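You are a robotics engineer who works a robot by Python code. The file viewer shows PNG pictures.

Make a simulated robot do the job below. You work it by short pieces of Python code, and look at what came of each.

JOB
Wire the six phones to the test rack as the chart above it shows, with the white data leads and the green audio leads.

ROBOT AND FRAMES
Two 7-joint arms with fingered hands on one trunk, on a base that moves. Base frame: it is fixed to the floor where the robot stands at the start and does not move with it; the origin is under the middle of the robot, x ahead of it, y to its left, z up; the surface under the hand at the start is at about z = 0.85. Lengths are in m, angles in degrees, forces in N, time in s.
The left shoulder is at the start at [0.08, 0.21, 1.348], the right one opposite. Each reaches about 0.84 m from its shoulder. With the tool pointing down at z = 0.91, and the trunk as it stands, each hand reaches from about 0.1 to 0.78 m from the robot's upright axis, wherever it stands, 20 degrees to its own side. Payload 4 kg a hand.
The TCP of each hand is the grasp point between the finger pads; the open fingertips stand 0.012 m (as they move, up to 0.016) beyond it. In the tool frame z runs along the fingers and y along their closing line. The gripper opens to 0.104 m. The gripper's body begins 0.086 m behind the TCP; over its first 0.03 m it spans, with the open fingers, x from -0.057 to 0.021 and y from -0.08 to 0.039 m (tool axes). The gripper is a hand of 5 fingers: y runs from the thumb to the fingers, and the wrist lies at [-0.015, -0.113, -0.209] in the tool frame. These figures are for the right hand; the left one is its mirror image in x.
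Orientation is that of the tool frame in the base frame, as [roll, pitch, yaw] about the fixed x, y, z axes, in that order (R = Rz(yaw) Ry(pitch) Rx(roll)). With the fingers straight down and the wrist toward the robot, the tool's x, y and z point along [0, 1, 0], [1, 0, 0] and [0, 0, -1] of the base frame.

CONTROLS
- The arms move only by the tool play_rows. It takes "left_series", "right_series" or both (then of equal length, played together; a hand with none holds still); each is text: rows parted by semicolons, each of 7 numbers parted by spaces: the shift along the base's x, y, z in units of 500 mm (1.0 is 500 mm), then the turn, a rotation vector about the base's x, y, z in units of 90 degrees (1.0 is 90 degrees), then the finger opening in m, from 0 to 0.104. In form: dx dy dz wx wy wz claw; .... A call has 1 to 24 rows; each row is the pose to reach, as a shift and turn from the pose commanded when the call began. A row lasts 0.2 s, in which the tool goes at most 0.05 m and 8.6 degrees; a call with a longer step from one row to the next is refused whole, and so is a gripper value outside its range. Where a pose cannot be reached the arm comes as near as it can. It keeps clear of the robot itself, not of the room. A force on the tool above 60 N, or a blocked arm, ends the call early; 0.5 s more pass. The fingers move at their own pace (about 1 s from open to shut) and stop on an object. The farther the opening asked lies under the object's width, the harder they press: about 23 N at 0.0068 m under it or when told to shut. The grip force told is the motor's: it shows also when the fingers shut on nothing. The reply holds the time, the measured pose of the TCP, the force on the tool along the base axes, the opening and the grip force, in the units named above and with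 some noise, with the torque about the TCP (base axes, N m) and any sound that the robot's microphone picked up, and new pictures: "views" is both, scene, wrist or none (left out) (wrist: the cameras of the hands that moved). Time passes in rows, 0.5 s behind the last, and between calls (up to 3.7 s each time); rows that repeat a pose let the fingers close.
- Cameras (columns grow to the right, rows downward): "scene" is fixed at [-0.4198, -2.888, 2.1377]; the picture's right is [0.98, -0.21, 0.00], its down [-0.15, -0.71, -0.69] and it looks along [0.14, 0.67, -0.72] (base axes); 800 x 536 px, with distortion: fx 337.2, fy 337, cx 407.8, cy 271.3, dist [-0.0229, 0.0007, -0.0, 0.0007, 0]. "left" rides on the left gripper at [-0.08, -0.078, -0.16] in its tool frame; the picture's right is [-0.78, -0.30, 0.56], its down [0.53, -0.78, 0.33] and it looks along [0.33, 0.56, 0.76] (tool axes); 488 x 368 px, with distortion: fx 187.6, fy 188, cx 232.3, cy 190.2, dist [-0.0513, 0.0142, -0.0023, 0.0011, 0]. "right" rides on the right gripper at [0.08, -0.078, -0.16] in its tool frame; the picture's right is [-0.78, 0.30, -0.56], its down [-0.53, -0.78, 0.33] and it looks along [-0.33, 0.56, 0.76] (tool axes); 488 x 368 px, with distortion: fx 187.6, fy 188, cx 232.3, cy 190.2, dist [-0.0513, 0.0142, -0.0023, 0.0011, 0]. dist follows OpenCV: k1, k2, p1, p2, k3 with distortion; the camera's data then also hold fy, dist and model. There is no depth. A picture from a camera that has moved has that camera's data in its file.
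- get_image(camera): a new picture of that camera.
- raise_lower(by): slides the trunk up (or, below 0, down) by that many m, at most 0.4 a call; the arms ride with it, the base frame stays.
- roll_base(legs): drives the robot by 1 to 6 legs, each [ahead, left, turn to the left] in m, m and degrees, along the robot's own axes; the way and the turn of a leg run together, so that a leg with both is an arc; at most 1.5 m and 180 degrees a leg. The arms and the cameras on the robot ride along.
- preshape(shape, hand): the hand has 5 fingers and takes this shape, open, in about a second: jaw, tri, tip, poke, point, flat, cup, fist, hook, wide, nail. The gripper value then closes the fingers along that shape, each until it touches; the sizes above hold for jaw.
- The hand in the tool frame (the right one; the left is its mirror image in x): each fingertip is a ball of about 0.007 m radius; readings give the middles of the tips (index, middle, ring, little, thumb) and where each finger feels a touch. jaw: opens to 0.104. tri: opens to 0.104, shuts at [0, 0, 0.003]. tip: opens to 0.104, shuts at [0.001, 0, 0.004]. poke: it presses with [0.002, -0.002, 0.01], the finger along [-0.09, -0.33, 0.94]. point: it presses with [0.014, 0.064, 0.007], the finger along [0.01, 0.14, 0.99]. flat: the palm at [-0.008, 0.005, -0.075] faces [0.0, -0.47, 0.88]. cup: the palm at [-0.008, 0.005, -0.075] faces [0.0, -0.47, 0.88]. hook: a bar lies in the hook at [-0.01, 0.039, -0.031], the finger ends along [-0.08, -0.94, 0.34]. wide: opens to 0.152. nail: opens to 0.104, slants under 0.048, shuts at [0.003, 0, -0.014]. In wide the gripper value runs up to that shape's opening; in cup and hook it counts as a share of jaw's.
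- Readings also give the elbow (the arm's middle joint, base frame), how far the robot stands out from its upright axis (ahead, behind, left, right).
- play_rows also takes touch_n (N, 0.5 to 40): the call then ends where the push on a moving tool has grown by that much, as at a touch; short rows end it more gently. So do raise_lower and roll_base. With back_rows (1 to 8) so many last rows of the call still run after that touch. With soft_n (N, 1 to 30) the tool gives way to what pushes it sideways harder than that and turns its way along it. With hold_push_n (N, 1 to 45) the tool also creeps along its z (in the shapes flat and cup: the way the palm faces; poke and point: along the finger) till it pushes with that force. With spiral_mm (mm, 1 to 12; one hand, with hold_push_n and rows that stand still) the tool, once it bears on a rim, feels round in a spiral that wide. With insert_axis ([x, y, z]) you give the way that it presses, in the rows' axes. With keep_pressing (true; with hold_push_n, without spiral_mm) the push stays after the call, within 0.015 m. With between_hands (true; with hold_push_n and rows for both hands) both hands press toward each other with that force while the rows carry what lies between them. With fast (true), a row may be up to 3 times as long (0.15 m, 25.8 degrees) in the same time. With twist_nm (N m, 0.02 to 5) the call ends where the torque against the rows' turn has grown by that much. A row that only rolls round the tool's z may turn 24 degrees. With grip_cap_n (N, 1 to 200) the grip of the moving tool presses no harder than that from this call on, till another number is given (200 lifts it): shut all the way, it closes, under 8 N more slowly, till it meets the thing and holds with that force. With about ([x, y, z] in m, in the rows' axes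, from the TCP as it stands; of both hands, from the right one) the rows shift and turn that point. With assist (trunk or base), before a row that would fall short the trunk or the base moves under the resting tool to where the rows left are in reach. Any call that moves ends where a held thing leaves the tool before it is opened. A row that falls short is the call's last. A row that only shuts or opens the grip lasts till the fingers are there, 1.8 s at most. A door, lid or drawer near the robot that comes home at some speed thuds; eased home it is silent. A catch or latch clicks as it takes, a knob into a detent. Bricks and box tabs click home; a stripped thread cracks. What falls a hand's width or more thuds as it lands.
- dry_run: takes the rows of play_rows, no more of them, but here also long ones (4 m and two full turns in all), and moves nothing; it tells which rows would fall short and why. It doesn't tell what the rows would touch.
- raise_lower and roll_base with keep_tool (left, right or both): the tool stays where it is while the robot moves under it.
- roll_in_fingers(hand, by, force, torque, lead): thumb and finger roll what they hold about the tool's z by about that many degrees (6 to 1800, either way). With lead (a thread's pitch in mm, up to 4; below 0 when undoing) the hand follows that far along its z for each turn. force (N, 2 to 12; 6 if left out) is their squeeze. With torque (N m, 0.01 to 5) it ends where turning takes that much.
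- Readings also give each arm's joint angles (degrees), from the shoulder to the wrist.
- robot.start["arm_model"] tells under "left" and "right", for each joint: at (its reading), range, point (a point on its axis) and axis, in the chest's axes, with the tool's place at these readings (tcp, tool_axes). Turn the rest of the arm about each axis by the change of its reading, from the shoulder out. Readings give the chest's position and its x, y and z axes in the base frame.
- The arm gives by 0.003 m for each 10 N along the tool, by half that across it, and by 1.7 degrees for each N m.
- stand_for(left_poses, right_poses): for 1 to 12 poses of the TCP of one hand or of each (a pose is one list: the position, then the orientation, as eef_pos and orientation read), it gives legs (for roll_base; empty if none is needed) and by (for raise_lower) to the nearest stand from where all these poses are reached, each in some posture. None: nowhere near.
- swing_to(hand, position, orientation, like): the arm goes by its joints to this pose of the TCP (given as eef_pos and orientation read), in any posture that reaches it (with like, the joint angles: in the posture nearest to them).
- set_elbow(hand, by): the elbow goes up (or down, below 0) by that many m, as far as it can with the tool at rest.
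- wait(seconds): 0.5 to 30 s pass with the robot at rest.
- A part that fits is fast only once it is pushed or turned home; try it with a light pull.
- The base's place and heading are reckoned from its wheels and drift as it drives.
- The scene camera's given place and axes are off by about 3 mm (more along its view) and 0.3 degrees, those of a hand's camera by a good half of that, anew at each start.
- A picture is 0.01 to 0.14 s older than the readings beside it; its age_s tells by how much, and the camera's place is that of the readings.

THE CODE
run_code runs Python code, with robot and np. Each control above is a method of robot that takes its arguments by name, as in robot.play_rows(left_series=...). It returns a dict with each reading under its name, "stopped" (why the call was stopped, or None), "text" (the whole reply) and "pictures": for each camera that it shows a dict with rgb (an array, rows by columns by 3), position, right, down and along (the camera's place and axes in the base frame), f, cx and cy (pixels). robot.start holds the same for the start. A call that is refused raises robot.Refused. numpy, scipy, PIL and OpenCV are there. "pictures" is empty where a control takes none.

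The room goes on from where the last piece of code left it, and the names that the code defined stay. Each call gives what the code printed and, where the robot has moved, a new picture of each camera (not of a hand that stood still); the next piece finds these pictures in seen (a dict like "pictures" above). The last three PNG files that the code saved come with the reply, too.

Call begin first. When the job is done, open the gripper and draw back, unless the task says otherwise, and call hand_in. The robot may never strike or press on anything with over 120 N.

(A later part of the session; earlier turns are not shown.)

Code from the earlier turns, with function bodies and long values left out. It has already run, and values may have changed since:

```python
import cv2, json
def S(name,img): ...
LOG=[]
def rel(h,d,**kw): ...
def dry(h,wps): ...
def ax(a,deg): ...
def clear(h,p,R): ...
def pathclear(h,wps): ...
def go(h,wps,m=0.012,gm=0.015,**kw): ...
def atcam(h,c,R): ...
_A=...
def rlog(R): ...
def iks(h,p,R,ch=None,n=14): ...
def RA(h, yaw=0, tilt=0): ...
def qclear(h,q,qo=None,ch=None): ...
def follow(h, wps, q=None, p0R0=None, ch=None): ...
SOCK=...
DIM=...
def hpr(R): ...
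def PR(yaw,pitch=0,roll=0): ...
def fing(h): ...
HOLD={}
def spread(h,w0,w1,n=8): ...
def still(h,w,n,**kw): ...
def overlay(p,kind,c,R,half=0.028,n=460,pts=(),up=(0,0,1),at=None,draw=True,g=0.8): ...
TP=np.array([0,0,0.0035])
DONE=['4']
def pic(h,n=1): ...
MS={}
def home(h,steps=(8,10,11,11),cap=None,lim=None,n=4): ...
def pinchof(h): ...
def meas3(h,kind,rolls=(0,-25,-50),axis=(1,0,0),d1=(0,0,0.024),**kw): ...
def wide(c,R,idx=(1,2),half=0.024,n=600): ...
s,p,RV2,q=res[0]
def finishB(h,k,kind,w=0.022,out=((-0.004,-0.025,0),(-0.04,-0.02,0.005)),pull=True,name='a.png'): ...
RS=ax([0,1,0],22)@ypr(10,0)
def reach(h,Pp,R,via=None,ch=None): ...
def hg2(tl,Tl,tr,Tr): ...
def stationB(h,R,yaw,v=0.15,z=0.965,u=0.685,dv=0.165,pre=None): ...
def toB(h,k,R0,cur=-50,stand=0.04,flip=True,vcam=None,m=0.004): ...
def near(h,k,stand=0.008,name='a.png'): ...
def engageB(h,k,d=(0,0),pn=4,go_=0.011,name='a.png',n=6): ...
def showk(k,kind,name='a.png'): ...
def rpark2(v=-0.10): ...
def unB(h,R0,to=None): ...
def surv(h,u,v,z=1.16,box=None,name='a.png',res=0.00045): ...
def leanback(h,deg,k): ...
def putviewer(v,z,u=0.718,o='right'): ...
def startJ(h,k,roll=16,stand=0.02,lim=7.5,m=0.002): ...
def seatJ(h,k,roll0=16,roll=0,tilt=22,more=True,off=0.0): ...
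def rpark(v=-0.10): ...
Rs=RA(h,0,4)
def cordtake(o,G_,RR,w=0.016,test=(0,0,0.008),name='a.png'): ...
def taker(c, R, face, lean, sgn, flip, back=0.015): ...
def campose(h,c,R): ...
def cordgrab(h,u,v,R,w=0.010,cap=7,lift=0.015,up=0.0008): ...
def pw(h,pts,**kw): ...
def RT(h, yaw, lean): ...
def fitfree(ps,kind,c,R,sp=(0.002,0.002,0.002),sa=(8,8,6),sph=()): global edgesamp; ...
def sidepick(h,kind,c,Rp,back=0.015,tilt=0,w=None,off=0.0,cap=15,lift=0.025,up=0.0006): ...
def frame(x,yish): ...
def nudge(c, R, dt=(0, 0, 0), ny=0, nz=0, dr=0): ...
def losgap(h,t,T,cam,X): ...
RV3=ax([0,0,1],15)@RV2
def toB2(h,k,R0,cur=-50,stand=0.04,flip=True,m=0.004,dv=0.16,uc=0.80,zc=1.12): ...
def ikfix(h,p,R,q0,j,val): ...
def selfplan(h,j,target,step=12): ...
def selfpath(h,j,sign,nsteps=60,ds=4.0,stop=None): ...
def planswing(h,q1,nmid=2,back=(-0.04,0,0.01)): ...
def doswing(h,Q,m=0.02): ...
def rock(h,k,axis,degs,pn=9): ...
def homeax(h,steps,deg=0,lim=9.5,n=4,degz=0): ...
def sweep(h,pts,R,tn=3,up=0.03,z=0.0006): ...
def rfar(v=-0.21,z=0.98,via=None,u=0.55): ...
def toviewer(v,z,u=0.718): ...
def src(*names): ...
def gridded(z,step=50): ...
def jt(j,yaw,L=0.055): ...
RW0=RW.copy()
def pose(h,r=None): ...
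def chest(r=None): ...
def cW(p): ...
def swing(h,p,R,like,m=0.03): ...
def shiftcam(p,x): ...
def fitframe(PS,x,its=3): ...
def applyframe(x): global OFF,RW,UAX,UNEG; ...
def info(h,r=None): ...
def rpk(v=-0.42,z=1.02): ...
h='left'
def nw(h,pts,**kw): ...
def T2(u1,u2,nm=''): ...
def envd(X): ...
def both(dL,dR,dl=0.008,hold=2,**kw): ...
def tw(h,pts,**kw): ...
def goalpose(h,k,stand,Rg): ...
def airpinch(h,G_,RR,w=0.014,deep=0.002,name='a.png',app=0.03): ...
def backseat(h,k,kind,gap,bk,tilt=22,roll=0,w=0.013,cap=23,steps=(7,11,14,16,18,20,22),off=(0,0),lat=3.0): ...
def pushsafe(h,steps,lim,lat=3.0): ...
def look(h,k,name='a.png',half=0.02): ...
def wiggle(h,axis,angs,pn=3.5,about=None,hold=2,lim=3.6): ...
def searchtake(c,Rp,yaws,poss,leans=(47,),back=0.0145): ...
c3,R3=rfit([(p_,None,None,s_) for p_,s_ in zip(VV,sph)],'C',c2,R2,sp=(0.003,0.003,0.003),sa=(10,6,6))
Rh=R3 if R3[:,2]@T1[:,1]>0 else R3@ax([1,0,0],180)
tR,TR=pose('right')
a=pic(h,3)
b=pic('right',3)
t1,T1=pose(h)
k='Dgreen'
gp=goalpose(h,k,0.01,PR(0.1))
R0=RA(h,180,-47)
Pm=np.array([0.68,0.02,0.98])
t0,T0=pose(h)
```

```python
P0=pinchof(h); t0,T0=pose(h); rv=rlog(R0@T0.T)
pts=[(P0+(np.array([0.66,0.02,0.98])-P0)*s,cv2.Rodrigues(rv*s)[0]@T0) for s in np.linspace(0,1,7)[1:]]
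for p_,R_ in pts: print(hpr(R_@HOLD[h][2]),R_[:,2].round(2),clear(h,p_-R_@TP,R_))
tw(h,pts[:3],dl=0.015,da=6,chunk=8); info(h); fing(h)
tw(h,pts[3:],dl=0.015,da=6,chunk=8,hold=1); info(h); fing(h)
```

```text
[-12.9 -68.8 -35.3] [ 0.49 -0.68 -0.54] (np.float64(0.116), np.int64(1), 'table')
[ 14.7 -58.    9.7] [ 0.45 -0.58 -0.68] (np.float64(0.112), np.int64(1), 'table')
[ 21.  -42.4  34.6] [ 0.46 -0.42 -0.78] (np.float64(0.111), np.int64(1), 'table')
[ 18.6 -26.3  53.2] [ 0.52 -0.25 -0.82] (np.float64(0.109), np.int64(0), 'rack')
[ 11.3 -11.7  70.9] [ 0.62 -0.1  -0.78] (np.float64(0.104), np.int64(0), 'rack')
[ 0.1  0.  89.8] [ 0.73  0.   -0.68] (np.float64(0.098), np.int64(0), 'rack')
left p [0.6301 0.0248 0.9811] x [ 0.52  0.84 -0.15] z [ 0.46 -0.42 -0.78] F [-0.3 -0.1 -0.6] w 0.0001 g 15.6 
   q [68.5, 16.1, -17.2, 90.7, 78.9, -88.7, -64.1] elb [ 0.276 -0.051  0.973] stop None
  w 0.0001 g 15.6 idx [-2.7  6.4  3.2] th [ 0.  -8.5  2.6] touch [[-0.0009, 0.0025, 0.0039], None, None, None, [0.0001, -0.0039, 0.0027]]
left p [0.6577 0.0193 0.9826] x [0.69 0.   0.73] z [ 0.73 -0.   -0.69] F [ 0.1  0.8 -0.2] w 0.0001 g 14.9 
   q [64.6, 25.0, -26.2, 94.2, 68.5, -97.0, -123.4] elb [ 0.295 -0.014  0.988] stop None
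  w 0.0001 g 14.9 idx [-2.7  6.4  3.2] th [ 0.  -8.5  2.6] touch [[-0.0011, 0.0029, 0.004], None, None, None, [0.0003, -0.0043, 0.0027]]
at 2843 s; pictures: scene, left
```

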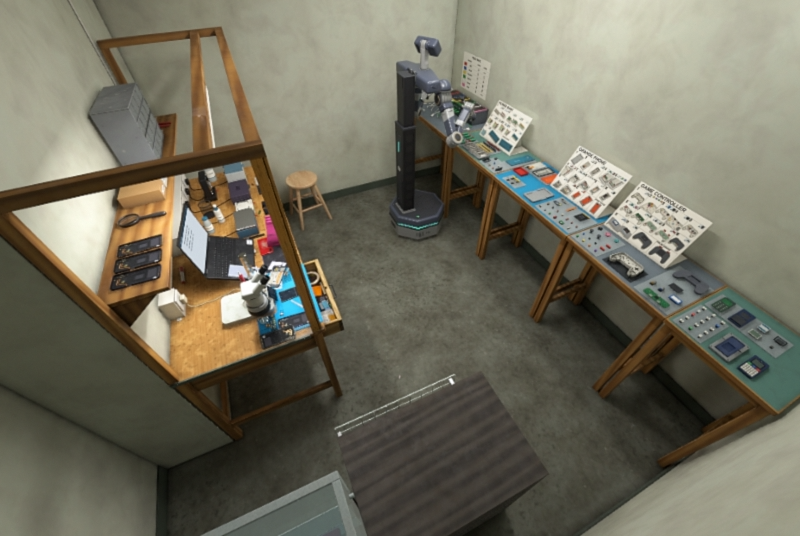

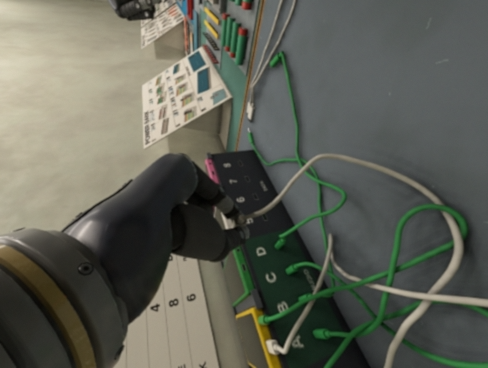

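```python
Pm=np.array([0.68,0.03,0.98]); tw(h,[(Pm,R0)],dl=0.01,hold=1)
kind,cl,Rl=HOLD[h]; Rl2=Rl@ax([1,0,0],180); Tg=PR(0.1)@Rl2.T; tipl=cl+Rl2[:,0]*DIM[kind]['l']; tg=SOCK[k]-[0.04,0,0]-Tg@tipl; Pg=tg+Tg@TP
wps=[(Pm+(Pg-Pm)*[0,x/80,x/80]-ax([1,0,0],x)@R0@TP,ax([1,0,0],x)@R0) for x in (20,40,60)]+[(tg,Tg),(tg+[0.047,0,0],Tg)]
print(follow(h,wps)); print(dry(h,wps)); print(pathclear(h,wps))
for mg,q,e in iks(h,Pm-R0@TP,R0,n=30):
    q2,mm=follow(h,wps,q=q,p0R0=(Pm-R0@TP,R0))
    print(round(mg),q.round(0),e.round(3),'->',None if q2 is None else (q2.round(0),round(mm),np.round(qclear(h,q2),3)))
for mg,q,e in iks(h,tg+[0.047,0,0],Tg,n=30): print('goal',round(mg),q.round(0),e.round(3),np.round(qclear(h,q),3))
```

```text
(array([  44.4144,   28.0718,  -61.6682,   88.7326,  -22.1759,  -76.7854, -116.204 ]), np.float64(22.47145015134228))
every row is in reach
left fingertips at the last pose, as now bent (base frame): [[0.73, 0.196, 0.957], [0.703, 0.139, 0.965], [0.713, 0.124, 0.967], [0.72, 0.113, 0.969], [0.731, 0.194, 0.972]]
((np.float64(0.003), np.int64(0), 'rack'), np.float64(0.239))
30 [  77.   35.  -49.   89.   79.  -85. -122.] [0.279 0.044 1.013] -> (array([  51.,   39.,  -79.,   89.,  -13.,  -80., -105.]), 29, array([0.003, 0.241]))
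29 [  78.   36.  -50.   89. -100.   84.   58.] [0.277 0.048 1.015] -> (array([  46.,   75., -115.,   89., -161.,   78.,  112.]), 0, array([0.003, 0.241]))
24 [  83.   92. -120.   89.  -12.   35.   23.] [0.278 0.183 1.287] -> (array([  27.,   98., -146.,   89.,   42.,  -63.,  -41.]), 0, array([0.003, 0.242]))
24 [  68.   31.  -34.   89. -107.   91.   57.] [0.299 0.016 0.999] -> (array([  46.,   75., -115.,   89., -161.,   78.,  112.]), 0, array([0.003, 0.241]))
21 [  63.   29.  -27.   89.   70.  -94. -124.] [0.308 0.004 0.995] -> (array([  44.,   28.,  -61.,   89.,  -22.,  -77., -116.]), 22, array([0.003, 0.242]))
20 [  87.   84. -111.   89.  -32.   39.   36.] [0.256 0.184 1.243] -> (array([  27.,   98., -146.,   89.,   42.,  -63.,  -41.]), 0, array([0.003, 0.242]))
17 [ 90.  72. -99.  89. -55.  47.  49.] [0.238 0.171 1.178] -> (array([  38.,   87., -129.,   89., -149.,   72.,  125.]), 11, array([0.003, 0.241]))
17 [  8.  98. 128.  89. -65. -98. 154.] [ 0.552 -0.094  1.32 ] -> (array([-43.,  81., 122.,  89., -33.,  -9., 128.]), 22, array([0.003, 0.048]))
16 [-91. -50. 105.  89. -83.  68.  59.] [0.243 0.111 1.069] -> None
16 [ -91.  -49.  106.   89.   96.  -69. -121.] [0.245 0.108 1.066] -> None
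15 [  7.  97. 126.  89. 117. 100. -25.] [ 0.553 -0.1    1.312] -> (array([-43.,  80., 121.,  89., 144.,   9., -48.]), 13, array([0.003, 0.047]))
goal 43 [-52.  51.  93.  89. 121.  34.  10.] [ 0.382 -0.315  1.078] [0.003 0.124]
goal 41 [  12.   18.  -14.   89.  -34.  -69. -131.] [ 0.327 -0.097  0.975] [0.003 0.239]
goal 37 [  48.   32.  -69.   89.  -19.  -78. -112.] [0.346 0.008 1.007] [0.003 0.242]
goal 33 [ 52.  57. -99.  89.   4. -82. -86.] [0.4   0.095 1.107] [0.003 0.242]
goal 31 [ -24.   19.   31.   89.  -42.  -62. -141.] [ 0.328 -0.16   0.977] [0.003 0.224]
goal 24 [-42.  82. 123.  89. -25.  -8. 118.] [ 0.467 -0.329  1.236] [0.003 0.052]
goal 22 [-40.  84. 125.  89. -10.  -7. 101.] [ 0.473 -0.324  1.247] [0.003 0.059]
goal 21 [ -0.  17.   1.  89. 143.  67.  46.] [ 0.327 -0.117  0.974] [0.003 0.235]
goal 19 [-39.  86. 128.  89.  10.  -7.  78.] [ 0.479 -0.318  1.259] [0.003 0.069]
goal 13 [  40.   85. -127.   89. -151.   73.  123.] [0.479 0.086 1.253] [0.003 0.241]
at 2847 s; pictures: scene, left
```

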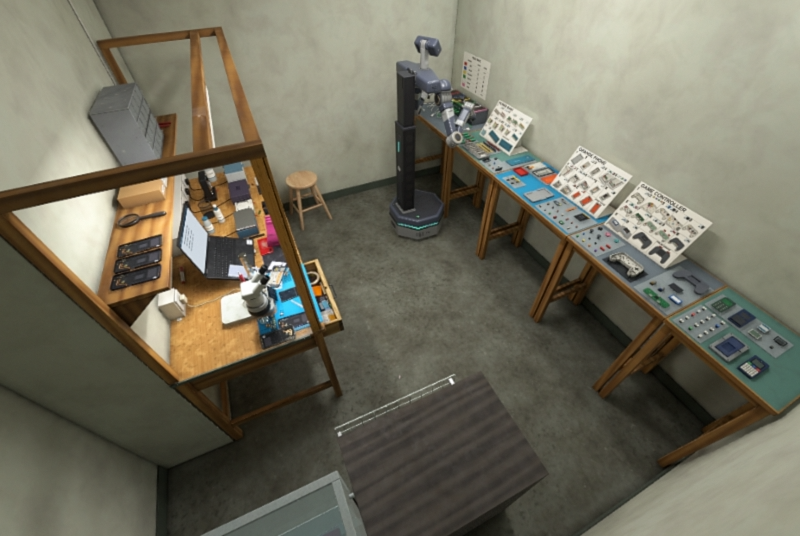

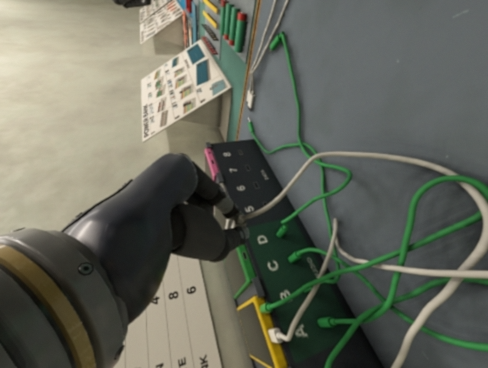

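```python
toviewer(0.03-0.175,0.98,u=0.70)
c,R=meas3(h,'C'); M=MS['m']; print(hpr(R)); kind='C'; S('b.png',wide(c,R))
```

```text
arms [0.032 0.014]
locate right 4 0 shift [ 0.61 -0.25 -0.09] rot [-0.05 -0.01  0.08] med 0.39
C tip [698.4  30.6 982.2] hpr [  4.    2.5 101.6] sd [0.1  0.1  0.17 2.27 0.85 0.42] noise [5.2, 13.1, 11.4] {}
  rel. to pinch (mm) [12.5  1.4  1. ]
[  4.    2.5 101.6]
at 2870 s; pictures: scene, right, left, a.png, b.png
```

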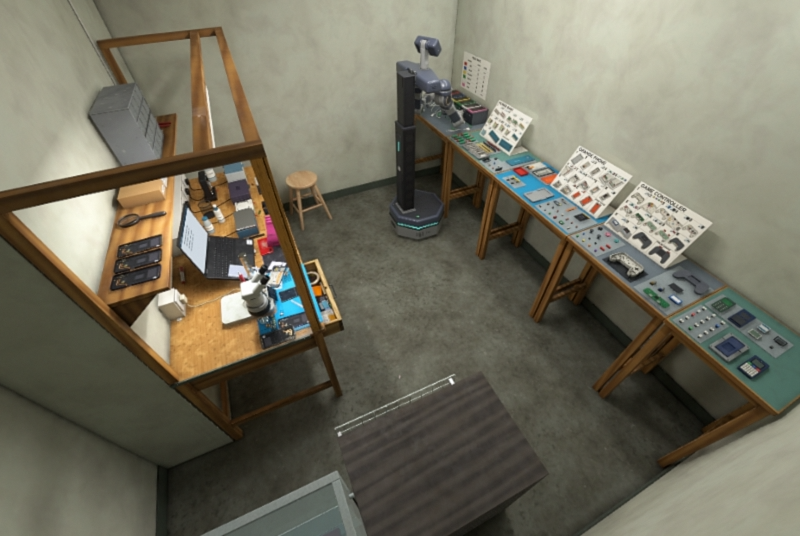

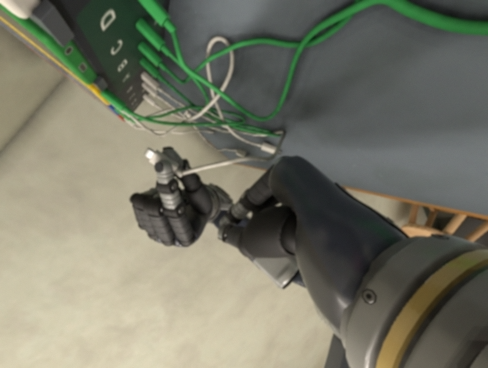

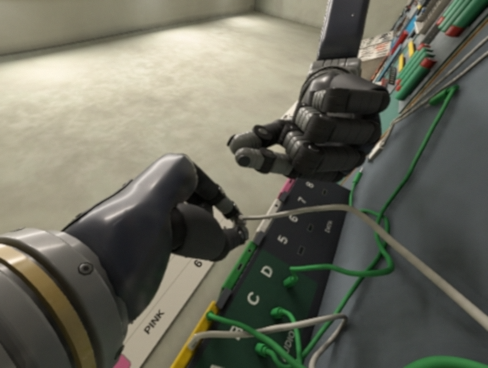

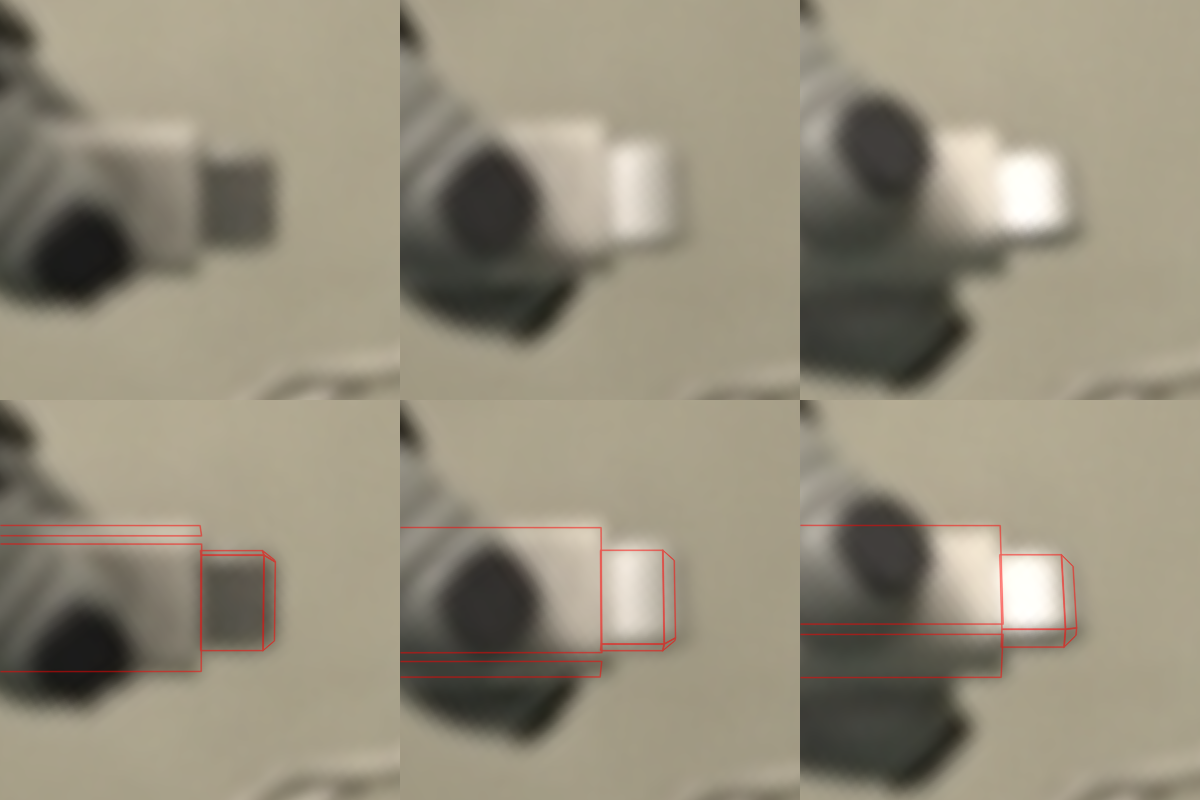

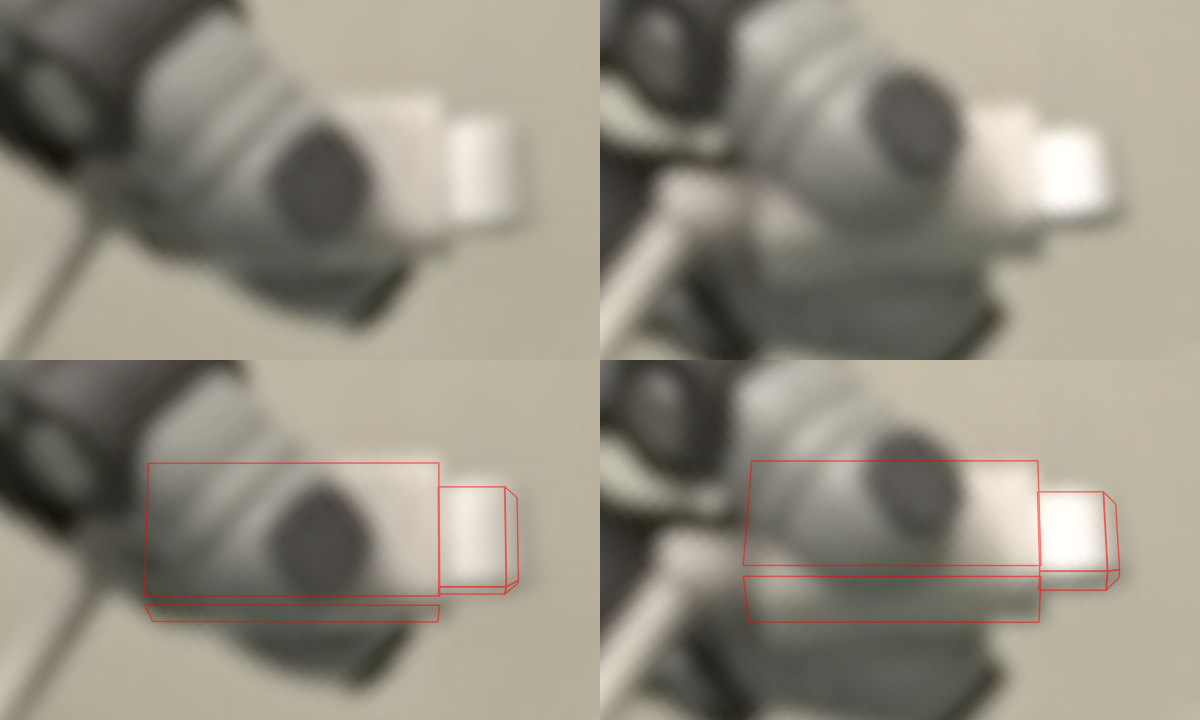

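```python
toB2(h,k,R0); near(h,k)
```

```text
left p [0.7075 0.0374 0.9625] x [ 0.71 -0.7   0.1 ] z [ 0.71  0.68 -0.19] F [-0.4  0.3 -1.1] w 0.0 g 14.9 
   q [51.3, 24.3, -59.6, 100.7, -10.6, -84.9, -122.3] elb [ 0.316 -0.017  0.99 ] stop None
  w 0.0 g 14.9 idx [-0.7  5.8  4.5] th [ 1.  -9.7  3.1] touch [[-0.0012, 0.0029, 0.0038], None, None, None, [0.0, -0.0042, 0.0031]]
arms (np.float64(0.04915926600100772), np.float64(0.037829140152044284))
locate left 4 0 shift [ 0.84 -0.16 -0.26] rot [ 0.01  0.   -0.02] med 0.32
locate left 3 0 shift [ 0.19  0.4  -0.42] rot [-0.02 -0.13  0.03] med 0.23
tip [-8.  -0.3 -0.4] [-0.1 -0.  -0.3] F [ 0.17 -0.17 -0.15]
locate right 6 31 shift [ 0.52  1.7  -0.94] rot [0.07 0.1  0.03] med 0.38
at 2893 s; pictures: scene, right, left, a.png
```

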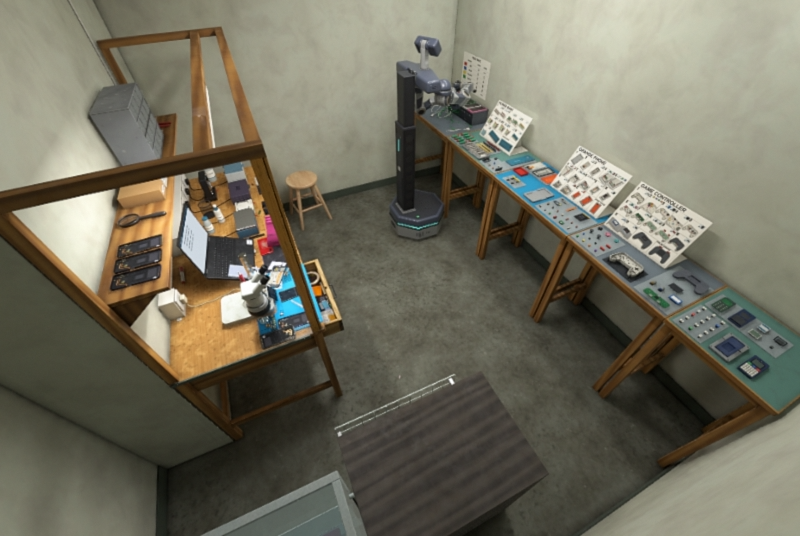

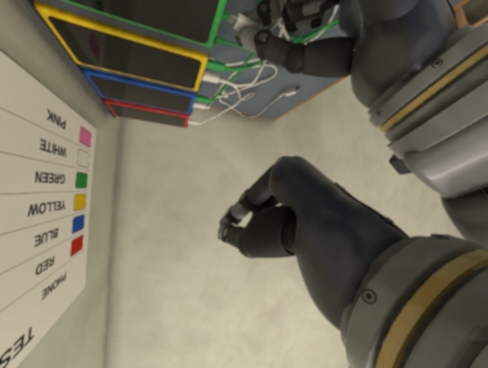

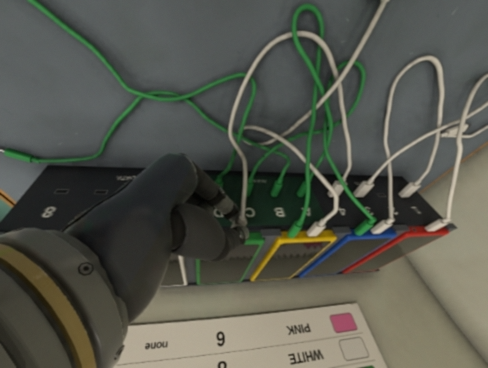

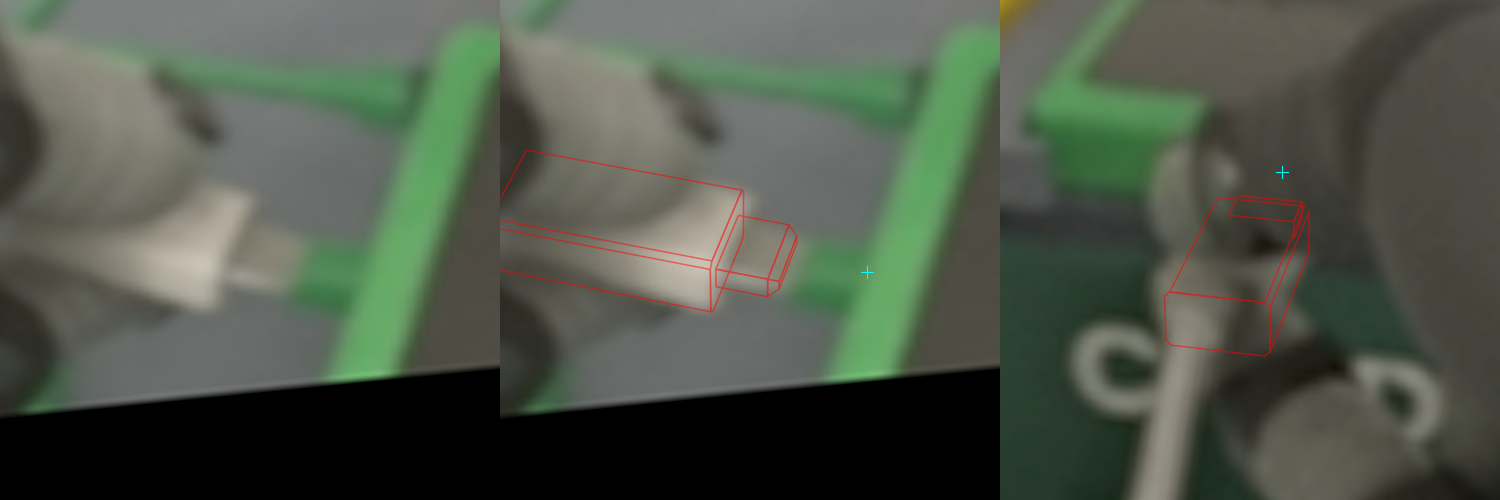

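```python
D=engageB(h,k,d=tuple(MS['err'][1:]))
```

```text
before [-5.   0.   0.7]
STOPPED stopped in row 11 (left hand): the force on the tool changed by as much as was asked; the commanded pose now lies on the row's line, as far along as the tool got
touch [1.7 0.4 0.4] {}
push [2.  0.2 0.4] [-3.1  0.  -0.3] {}
  w 0.0 g 14.9 idx [-0.7  5.8  4.5] th [-0.5 -9.1  2.7] touch [[-0.0011, 0.0029, 0.0047], None, None, None, [0.0001, -0.0049, 0.0027]]
at 2904 s; pictures: scene, left, a.png
```

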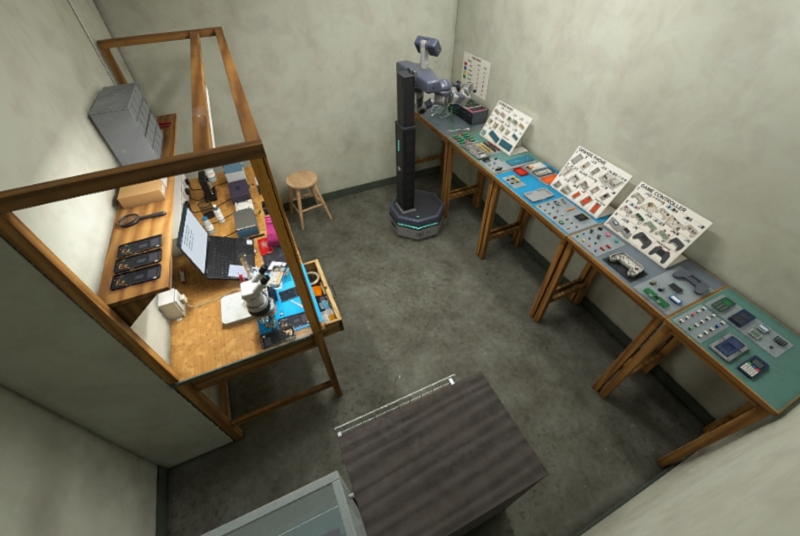

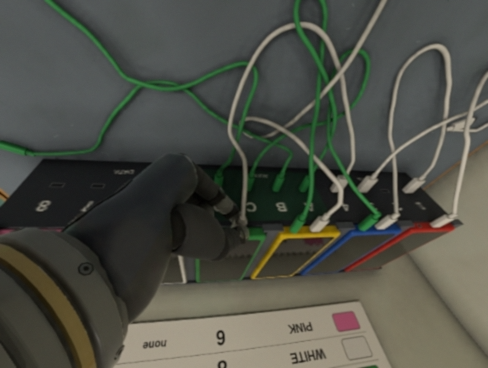

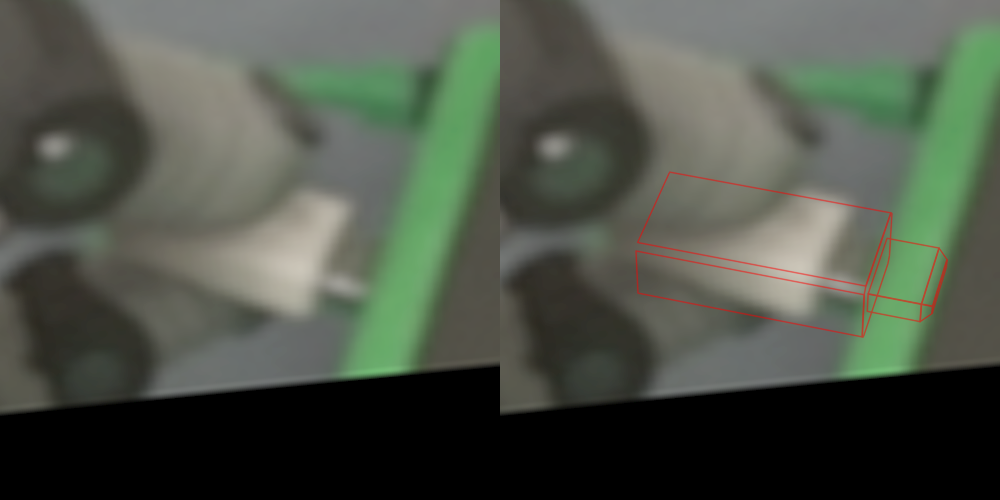

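```python
ok=home(h,steps=(6,8,10,12,14),cap=23,lim=9); print(ok); showk(k,'C')
```

```text
w 0.0 g 23.0 idx [-1.2  4.6  3.9] th [ 0.6 -7.3  2.5] touch [[-0.0011, 0.0029, 0.0039], None, None, None, [0.0004, -0.0041, 0.0029]]
6 None [2.3 0.4 1.3] [-4.9  0.2 -0.3] {}
8 None [3.5 1.1 0.9] [-5.9  0.5  0.2] {}
10 None [5.  0.8 0.5] [-7.3  0.4  1. ] {}
12 None [7.5 0.1 0.7] [-8.9  0.5  0.7] {'heard': 'snap'}
  w 0.0 g 22.5 idx [-1.7  5.6  4. ] th [-0.5 -8.4  1.3] touch [[-0.0019, 0.0028, 0.0037], None, None, None, [-0.001, -0.0035, 0.0025]]
True
at 2916 s; pictures: scene, left, a.png
```

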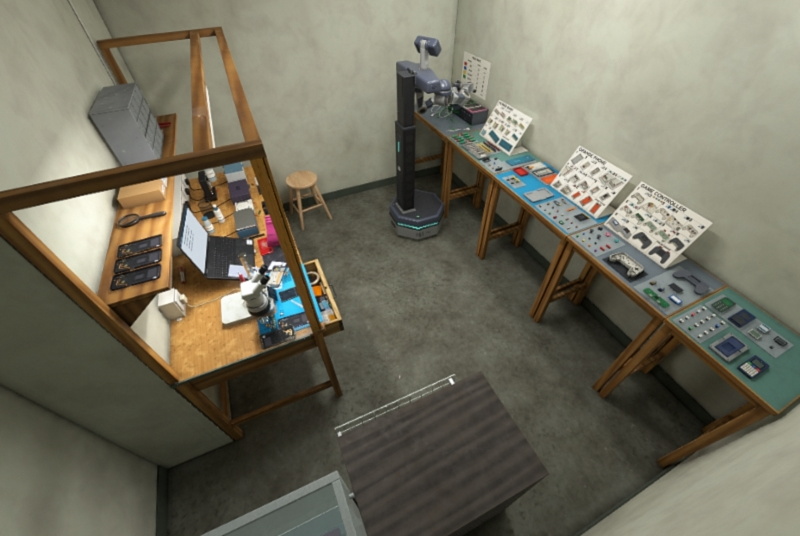

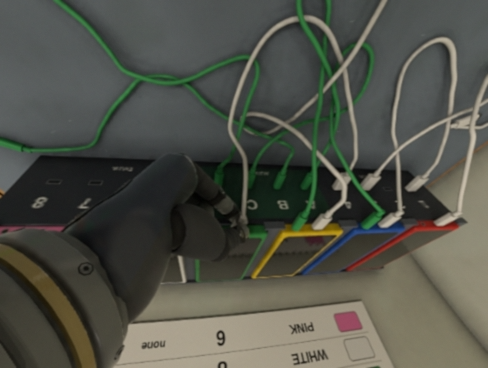

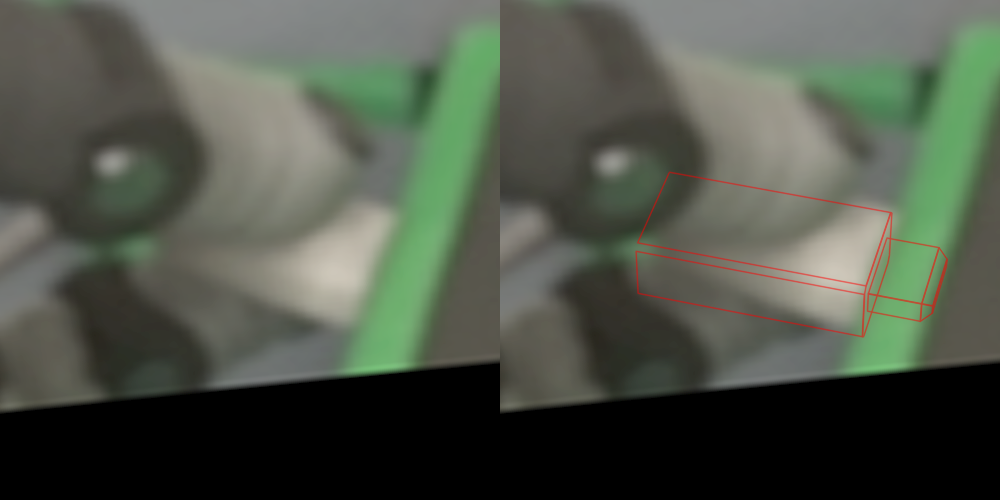

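```python
finishB(h,k,'C'); DONE.append('Dgreen'); print(DONE); info(h)
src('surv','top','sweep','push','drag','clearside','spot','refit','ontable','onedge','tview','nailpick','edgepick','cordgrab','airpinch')
```

```text
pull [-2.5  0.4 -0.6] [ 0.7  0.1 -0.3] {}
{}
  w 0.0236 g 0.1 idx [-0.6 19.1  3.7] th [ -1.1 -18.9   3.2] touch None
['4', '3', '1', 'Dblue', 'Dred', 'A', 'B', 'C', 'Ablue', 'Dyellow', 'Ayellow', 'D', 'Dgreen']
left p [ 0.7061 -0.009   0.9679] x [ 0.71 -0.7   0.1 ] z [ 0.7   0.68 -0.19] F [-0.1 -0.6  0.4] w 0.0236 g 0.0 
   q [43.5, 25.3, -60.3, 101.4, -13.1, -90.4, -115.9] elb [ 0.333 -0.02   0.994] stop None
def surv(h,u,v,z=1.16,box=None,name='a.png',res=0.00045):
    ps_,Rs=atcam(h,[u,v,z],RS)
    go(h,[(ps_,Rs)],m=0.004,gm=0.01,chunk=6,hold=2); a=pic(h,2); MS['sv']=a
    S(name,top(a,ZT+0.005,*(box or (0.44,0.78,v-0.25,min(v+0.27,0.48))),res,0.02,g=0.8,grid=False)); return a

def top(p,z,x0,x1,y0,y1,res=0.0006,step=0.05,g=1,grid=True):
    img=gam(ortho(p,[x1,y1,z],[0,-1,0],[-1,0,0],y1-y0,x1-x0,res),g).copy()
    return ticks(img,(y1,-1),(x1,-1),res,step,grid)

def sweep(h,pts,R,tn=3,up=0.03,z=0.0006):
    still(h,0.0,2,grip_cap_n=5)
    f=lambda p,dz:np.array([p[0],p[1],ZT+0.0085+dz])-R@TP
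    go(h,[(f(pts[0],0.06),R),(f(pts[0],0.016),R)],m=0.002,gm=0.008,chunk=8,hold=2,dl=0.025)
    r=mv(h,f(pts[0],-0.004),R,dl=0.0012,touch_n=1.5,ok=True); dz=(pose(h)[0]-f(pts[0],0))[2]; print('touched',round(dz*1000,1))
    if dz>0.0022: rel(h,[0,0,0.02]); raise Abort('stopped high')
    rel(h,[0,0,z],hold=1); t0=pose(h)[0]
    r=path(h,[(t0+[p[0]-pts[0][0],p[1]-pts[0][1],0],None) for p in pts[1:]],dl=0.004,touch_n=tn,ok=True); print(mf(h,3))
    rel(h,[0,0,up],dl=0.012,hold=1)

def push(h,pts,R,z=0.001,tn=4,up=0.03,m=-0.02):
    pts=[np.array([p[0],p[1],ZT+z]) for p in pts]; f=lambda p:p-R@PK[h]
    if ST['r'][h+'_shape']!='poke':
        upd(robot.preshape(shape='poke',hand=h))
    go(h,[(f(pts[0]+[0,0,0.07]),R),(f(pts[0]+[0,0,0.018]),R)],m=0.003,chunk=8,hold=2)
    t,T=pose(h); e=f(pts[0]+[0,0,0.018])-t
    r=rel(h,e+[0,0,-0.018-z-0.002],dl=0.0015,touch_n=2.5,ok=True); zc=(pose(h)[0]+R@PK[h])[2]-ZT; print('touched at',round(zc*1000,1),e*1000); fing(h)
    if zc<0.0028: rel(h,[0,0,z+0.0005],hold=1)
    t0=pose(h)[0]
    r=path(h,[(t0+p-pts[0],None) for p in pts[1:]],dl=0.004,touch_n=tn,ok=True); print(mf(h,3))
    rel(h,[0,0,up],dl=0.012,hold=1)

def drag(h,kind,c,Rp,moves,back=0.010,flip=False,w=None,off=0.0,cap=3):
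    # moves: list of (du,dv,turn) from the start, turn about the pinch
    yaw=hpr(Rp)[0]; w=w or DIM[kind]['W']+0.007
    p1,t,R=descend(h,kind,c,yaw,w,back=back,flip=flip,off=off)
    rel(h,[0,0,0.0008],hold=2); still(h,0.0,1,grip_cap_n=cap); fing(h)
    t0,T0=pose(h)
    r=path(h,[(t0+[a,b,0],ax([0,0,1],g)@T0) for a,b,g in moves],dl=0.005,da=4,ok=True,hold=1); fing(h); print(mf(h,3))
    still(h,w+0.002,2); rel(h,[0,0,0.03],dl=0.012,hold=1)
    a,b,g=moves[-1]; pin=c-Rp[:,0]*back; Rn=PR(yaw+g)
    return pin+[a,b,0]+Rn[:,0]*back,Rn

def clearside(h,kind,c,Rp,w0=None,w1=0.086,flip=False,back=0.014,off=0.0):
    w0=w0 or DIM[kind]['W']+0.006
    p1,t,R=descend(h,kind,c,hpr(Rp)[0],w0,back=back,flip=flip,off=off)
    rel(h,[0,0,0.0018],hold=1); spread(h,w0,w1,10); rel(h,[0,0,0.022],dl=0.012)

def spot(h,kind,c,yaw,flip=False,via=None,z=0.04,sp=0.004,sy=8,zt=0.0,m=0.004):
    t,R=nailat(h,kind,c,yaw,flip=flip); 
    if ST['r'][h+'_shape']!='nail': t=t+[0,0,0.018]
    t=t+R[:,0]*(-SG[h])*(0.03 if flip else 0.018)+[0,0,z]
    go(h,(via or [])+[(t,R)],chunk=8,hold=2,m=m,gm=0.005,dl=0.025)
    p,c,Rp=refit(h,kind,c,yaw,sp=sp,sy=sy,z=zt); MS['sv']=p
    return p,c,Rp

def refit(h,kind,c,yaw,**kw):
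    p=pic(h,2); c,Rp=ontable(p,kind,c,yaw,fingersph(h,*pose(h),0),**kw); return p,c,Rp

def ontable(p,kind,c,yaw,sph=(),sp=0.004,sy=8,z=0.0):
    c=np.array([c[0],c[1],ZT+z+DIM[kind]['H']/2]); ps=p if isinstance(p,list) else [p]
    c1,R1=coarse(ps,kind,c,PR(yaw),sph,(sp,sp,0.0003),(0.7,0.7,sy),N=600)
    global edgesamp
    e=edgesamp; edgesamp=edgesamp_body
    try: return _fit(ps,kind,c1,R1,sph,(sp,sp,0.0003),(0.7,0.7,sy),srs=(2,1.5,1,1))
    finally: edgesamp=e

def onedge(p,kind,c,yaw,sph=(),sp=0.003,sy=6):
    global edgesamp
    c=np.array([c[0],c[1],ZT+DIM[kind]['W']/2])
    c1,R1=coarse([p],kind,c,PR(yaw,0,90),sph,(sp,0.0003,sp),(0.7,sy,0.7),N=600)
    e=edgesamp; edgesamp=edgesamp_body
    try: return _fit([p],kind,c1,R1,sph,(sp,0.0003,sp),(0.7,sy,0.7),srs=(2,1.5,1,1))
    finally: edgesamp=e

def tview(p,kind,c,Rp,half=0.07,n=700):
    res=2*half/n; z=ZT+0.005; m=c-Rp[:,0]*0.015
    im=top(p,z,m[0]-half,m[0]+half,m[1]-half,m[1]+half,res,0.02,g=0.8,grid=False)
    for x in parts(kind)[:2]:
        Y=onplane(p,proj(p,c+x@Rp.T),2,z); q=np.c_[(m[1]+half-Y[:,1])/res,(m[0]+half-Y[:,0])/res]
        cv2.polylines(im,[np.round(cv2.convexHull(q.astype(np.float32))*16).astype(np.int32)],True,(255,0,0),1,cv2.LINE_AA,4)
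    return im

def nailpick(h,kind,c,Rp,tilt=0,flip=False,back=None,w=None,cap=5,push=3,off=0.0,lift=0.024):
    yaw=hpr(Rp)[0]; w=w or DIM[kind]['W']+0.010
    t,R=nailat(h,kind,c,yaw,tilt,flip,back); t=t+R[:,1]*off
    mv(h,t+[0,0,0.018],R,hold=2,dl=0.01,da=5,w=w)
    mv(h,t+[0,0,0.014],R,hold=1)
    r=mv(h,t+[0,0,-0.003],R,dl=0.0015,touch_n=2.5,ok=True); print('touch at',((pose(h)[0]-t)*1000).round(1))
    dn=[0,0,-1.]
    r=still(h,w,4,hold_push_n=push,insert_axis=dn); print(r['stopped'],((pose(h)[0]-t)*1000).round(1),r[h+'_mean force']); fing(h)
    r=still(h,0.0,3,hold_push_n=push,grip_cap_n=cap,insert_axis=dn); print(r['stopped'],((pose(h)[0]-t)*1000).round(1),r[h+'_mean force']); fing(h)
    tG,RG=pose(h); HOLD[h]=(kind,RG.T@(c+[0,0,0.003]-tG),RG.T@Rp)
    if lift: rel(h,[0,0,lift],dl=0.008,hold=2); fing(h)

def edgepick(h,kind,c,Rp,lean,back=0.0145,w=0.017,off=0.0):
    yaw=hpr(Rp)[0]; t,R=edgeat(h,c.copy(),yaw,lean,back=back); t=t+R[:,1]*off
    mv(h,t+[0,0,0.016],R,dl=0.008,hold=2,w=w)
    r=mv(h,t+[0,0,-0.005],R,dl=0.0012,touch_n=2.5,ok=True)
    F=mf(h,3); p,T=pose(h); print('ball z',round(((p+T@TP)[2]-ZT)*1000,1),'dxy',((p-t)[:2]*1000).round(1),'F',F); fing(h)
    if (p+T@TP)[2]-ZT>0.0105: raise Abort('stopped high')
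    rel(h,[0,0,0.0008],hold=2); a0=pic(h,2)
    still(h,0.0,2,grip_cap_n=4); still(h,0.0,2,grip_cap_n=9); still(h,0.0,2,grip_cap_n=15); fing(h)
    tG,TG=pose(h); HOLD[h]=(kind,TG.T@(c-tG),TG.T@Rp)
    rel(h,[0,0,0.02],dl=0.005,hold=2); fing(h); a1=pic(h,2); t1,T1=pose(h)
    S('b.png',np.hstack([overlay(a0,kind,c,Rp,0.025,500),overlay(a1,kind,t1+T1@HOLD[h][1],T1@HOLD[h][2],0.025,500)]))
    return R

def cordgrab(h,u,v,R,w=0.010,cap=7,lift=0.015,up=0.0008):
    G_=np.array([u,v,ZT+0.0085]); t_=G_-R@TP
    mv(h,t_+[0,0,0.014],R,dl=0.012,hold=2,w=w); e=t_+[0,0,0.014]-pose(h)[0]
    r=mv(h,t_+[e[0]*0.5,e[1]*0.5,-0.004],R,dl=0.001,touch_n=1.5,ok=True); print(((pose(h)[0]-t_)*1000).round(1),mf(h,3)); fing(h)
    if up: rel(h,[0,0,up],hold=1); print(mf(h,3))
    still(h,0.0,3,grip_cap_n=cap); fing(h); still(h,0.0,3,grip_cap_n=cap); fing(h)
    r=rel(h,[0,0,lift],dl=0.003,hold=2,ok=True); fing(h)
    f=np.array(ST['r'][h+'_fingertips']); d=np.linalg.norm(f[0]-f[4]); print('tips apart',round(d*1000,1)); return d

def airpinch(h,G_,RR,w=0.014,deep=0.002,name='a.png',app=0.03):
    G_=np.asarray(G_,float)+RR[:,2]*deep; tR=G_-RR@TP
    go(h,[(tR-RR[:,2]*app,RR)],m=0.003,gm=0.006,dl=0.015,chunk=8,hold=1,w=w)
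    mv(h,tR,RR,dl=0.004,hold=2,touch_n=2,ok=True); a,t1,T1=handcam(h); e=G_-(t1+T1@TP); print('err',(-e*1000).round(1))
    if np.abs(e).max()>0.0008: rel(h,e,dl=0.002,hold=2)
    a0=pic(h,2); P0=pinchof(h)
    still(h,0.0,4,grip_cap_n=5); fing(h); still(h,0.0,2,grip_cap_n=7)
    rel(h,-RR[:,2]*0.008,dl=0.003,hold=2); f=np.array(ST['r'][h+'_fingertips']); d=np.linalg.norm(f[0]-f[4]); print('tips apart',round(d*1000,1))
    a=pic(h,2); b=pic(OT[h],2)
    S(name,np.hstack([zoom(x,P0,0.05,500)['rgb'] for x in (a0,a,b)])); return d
at 2928 s; pictures: scene, left, a.png
```

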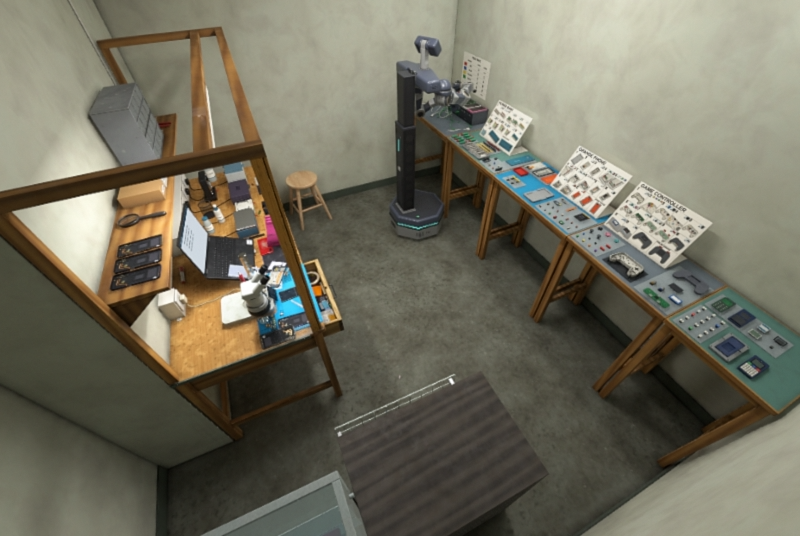

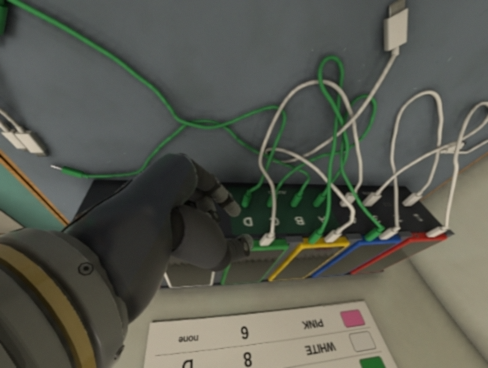

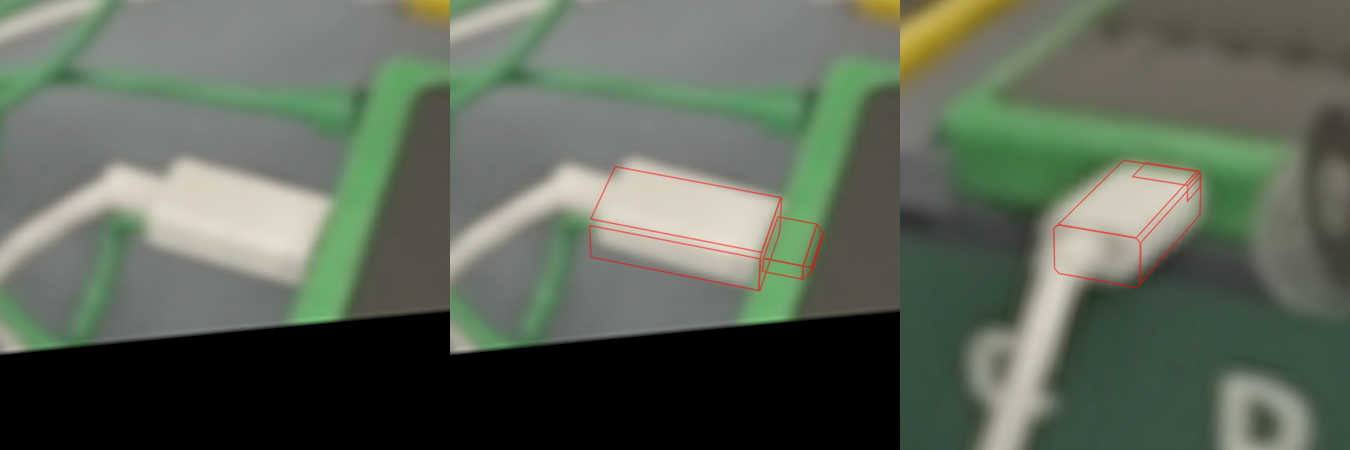

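```python
def rback():
    p0,T0=pose('right'); w2=p0+[-0.01,-0.06,0.04]
    go('right',[(w2,RV3),(np.array([0.64,min(w2[1],-0.27),1.15]),RV2),(np.array([0.55,-0.42,1.05]),RA('right',100,35))],m=0.003,gm=0.004,chunk=8); info('right')
rback()
t0,T0=pose(h); rel(h,[-0.06,0,0.06],dl=0.02)
ps_,Rs=atcam(h,[0.60,-0.03,1.16],RS); print(ps_,hpr(Rs@RA(h,0,0).T),np.degrees(np.linalg.norm(rlog(Rs@T0.T)))); print(dry(h,[(ps_,Rs)]),pathclear(h,[(ps_,Rs)]),follow(h,[(ps_,Rs)]))
```

```text
Traceback (most recent call last):
  File "code433", line 4, in <module>
    rback()
    ~~~~~^^
  File "code433", line 3, in rback
    go('right',[(w2,RV3),(np.array([0.64,min(w2[1],-0.27),1.15]),RV2),(np.array([0.55,-0.42,1.05]),RA('right',100,35))],m=0.003,gm=0.004,chunk=8); info('right')
    ~~^^^^^^^^^^^^^^^^^^^^^^^^^^^^^^^^^^^^^^^^^^^^^^^^^^^^^^^^^^^^^^^^^^^^^^^^^^^^^^^^^^^^^^^^^^^^^^^^^^^^^^^^^^^^^^^^^^^^^^^^^^^^^^^^^^^^^^^^^^^
  File "code10", line 34, in go
    if c[0]<m or g<gm: raise Abort(f'clearance {c} handgap {g}')
                       ^^^^^^^^^^^^^^^^^^^^^^^^^^^^^^^^^^^^^^^^^
Abort: clearance (np.float64(0.092), np.int64(12), 'sign') handgap -0.0
at 2928 s; pictures: none, as the robot has not moved
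```

```python
def rback():
    p0,T0=pose('right'); w2=p0+[-0.0,-0.08,0.04]
    go('right',[(w2,RV3),(np.array([0.66,min(w2[1]-0.1,-0.33),1.19]),RV2),(np.array([0.55,-0.44,1.08]),RA('right',100,35))],m=0.003,gm=0.004,chunk=8); info('right')
print(pose('right')[0]); rback()
t0,T0=pose(h); rel(h,[-0.06,0,0.06],dl=0.02)
ps_,Rs=atcam(h,[0.60,-0.03,1.16],RS); print(ps_,hpr(Rs@RA(h,0,0).T),np.degrees(np.linalg.norm(rlog(Rs@T0.T)))); print(dry(h,[(ps_,Rs)]),pathclear(h,[(ps_,Rs)]),follow(h,[(ps_,Rs)]))
```

```text
[0.7388 0.0562 1.1533]
right p [ 0.5492 -0.4384  1.0813] x [-0.14  0.81  0.58] z [-0.1   0.57 -0.82] F [-0.2 -0.6  0.5] w 0.0 g 6.9 
   q [80.2, 67.6, -86.6, 130.9, 74.6, -57.6, 49.4] elb [ 0.278 -0.811  1.153] stop None
[0.5981 0.0603 0.9906] [-80.7  -3.7 -21.7] 144.03739647044273
every row is in reach
left fingertips at the last pose, as now bent (base frame): [[0.588, 0.191, 0.981], [0.583, 0.195, 1.037], [0.578, 0.209, 1.048], [0.575, 0.219, 1.055], [0.555, 0.177, 0.996]] ((np.float64(0.109), np.int64(2), 'rack'), np.float64(0.251)) (array([   4.0208,   38.9418,   34.0626,   98.7772,  -19.2921, -115.    ,  -36.2046]), np.float64(0.0))
at 2943 s; pictures: scene, right, left
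```

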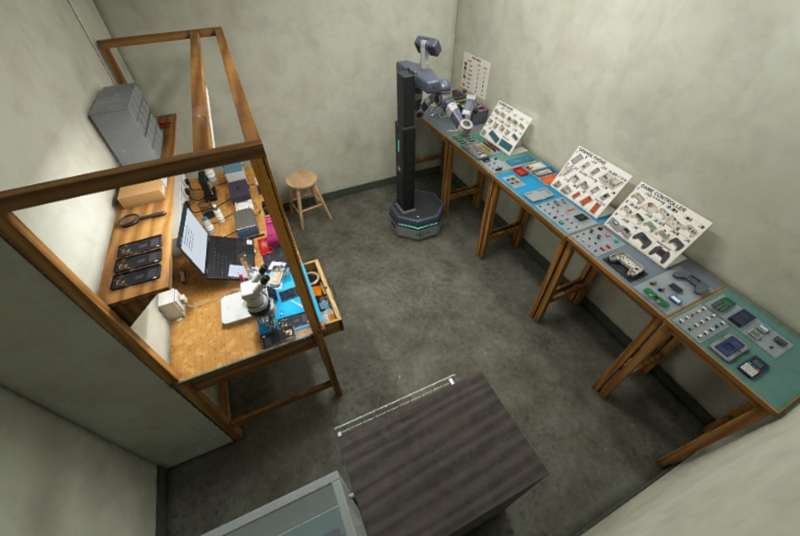

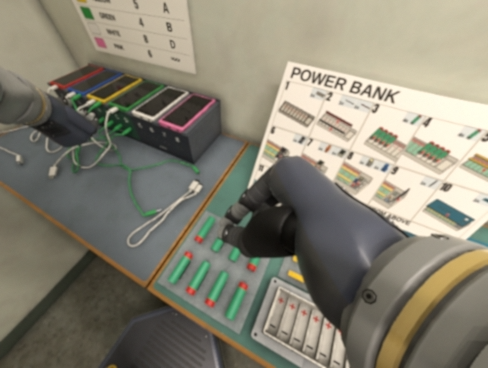

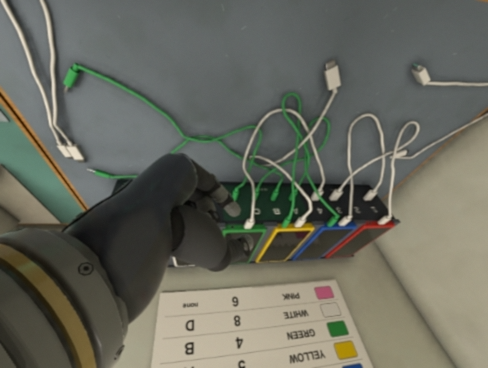

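```python
Pq=np.array([0.62,0.0,1.03]); wps=[(Pq-ax([1,0,0],30)@R0@TP,ax([1,0,0],30)@R0),(Pq-RA(h,-130,-20)@TP,RA(h,-130,-20)),(ps_,Rs)]
print(follow(h,wps),pathclear(h,wps)); 
q,mm=follow(h,wps)
if mm>5:
    go(h,wps,chunk=8); info(h); a=surv(h,0.60,-0.03,1.16,box=(0.44,0.78,-0.31,0.25))
```

```text
(array([  50.548 ,   37.3855,  -28.2523,   98.7661,   19.1727, -115.    ,   -4.9222]), np.float64(0.0)) ((np.float64(0.118), np.int64(2), 'rack'), np.float64(0.269))
at 2943 s; pictures: none, as the robot has not moved
```

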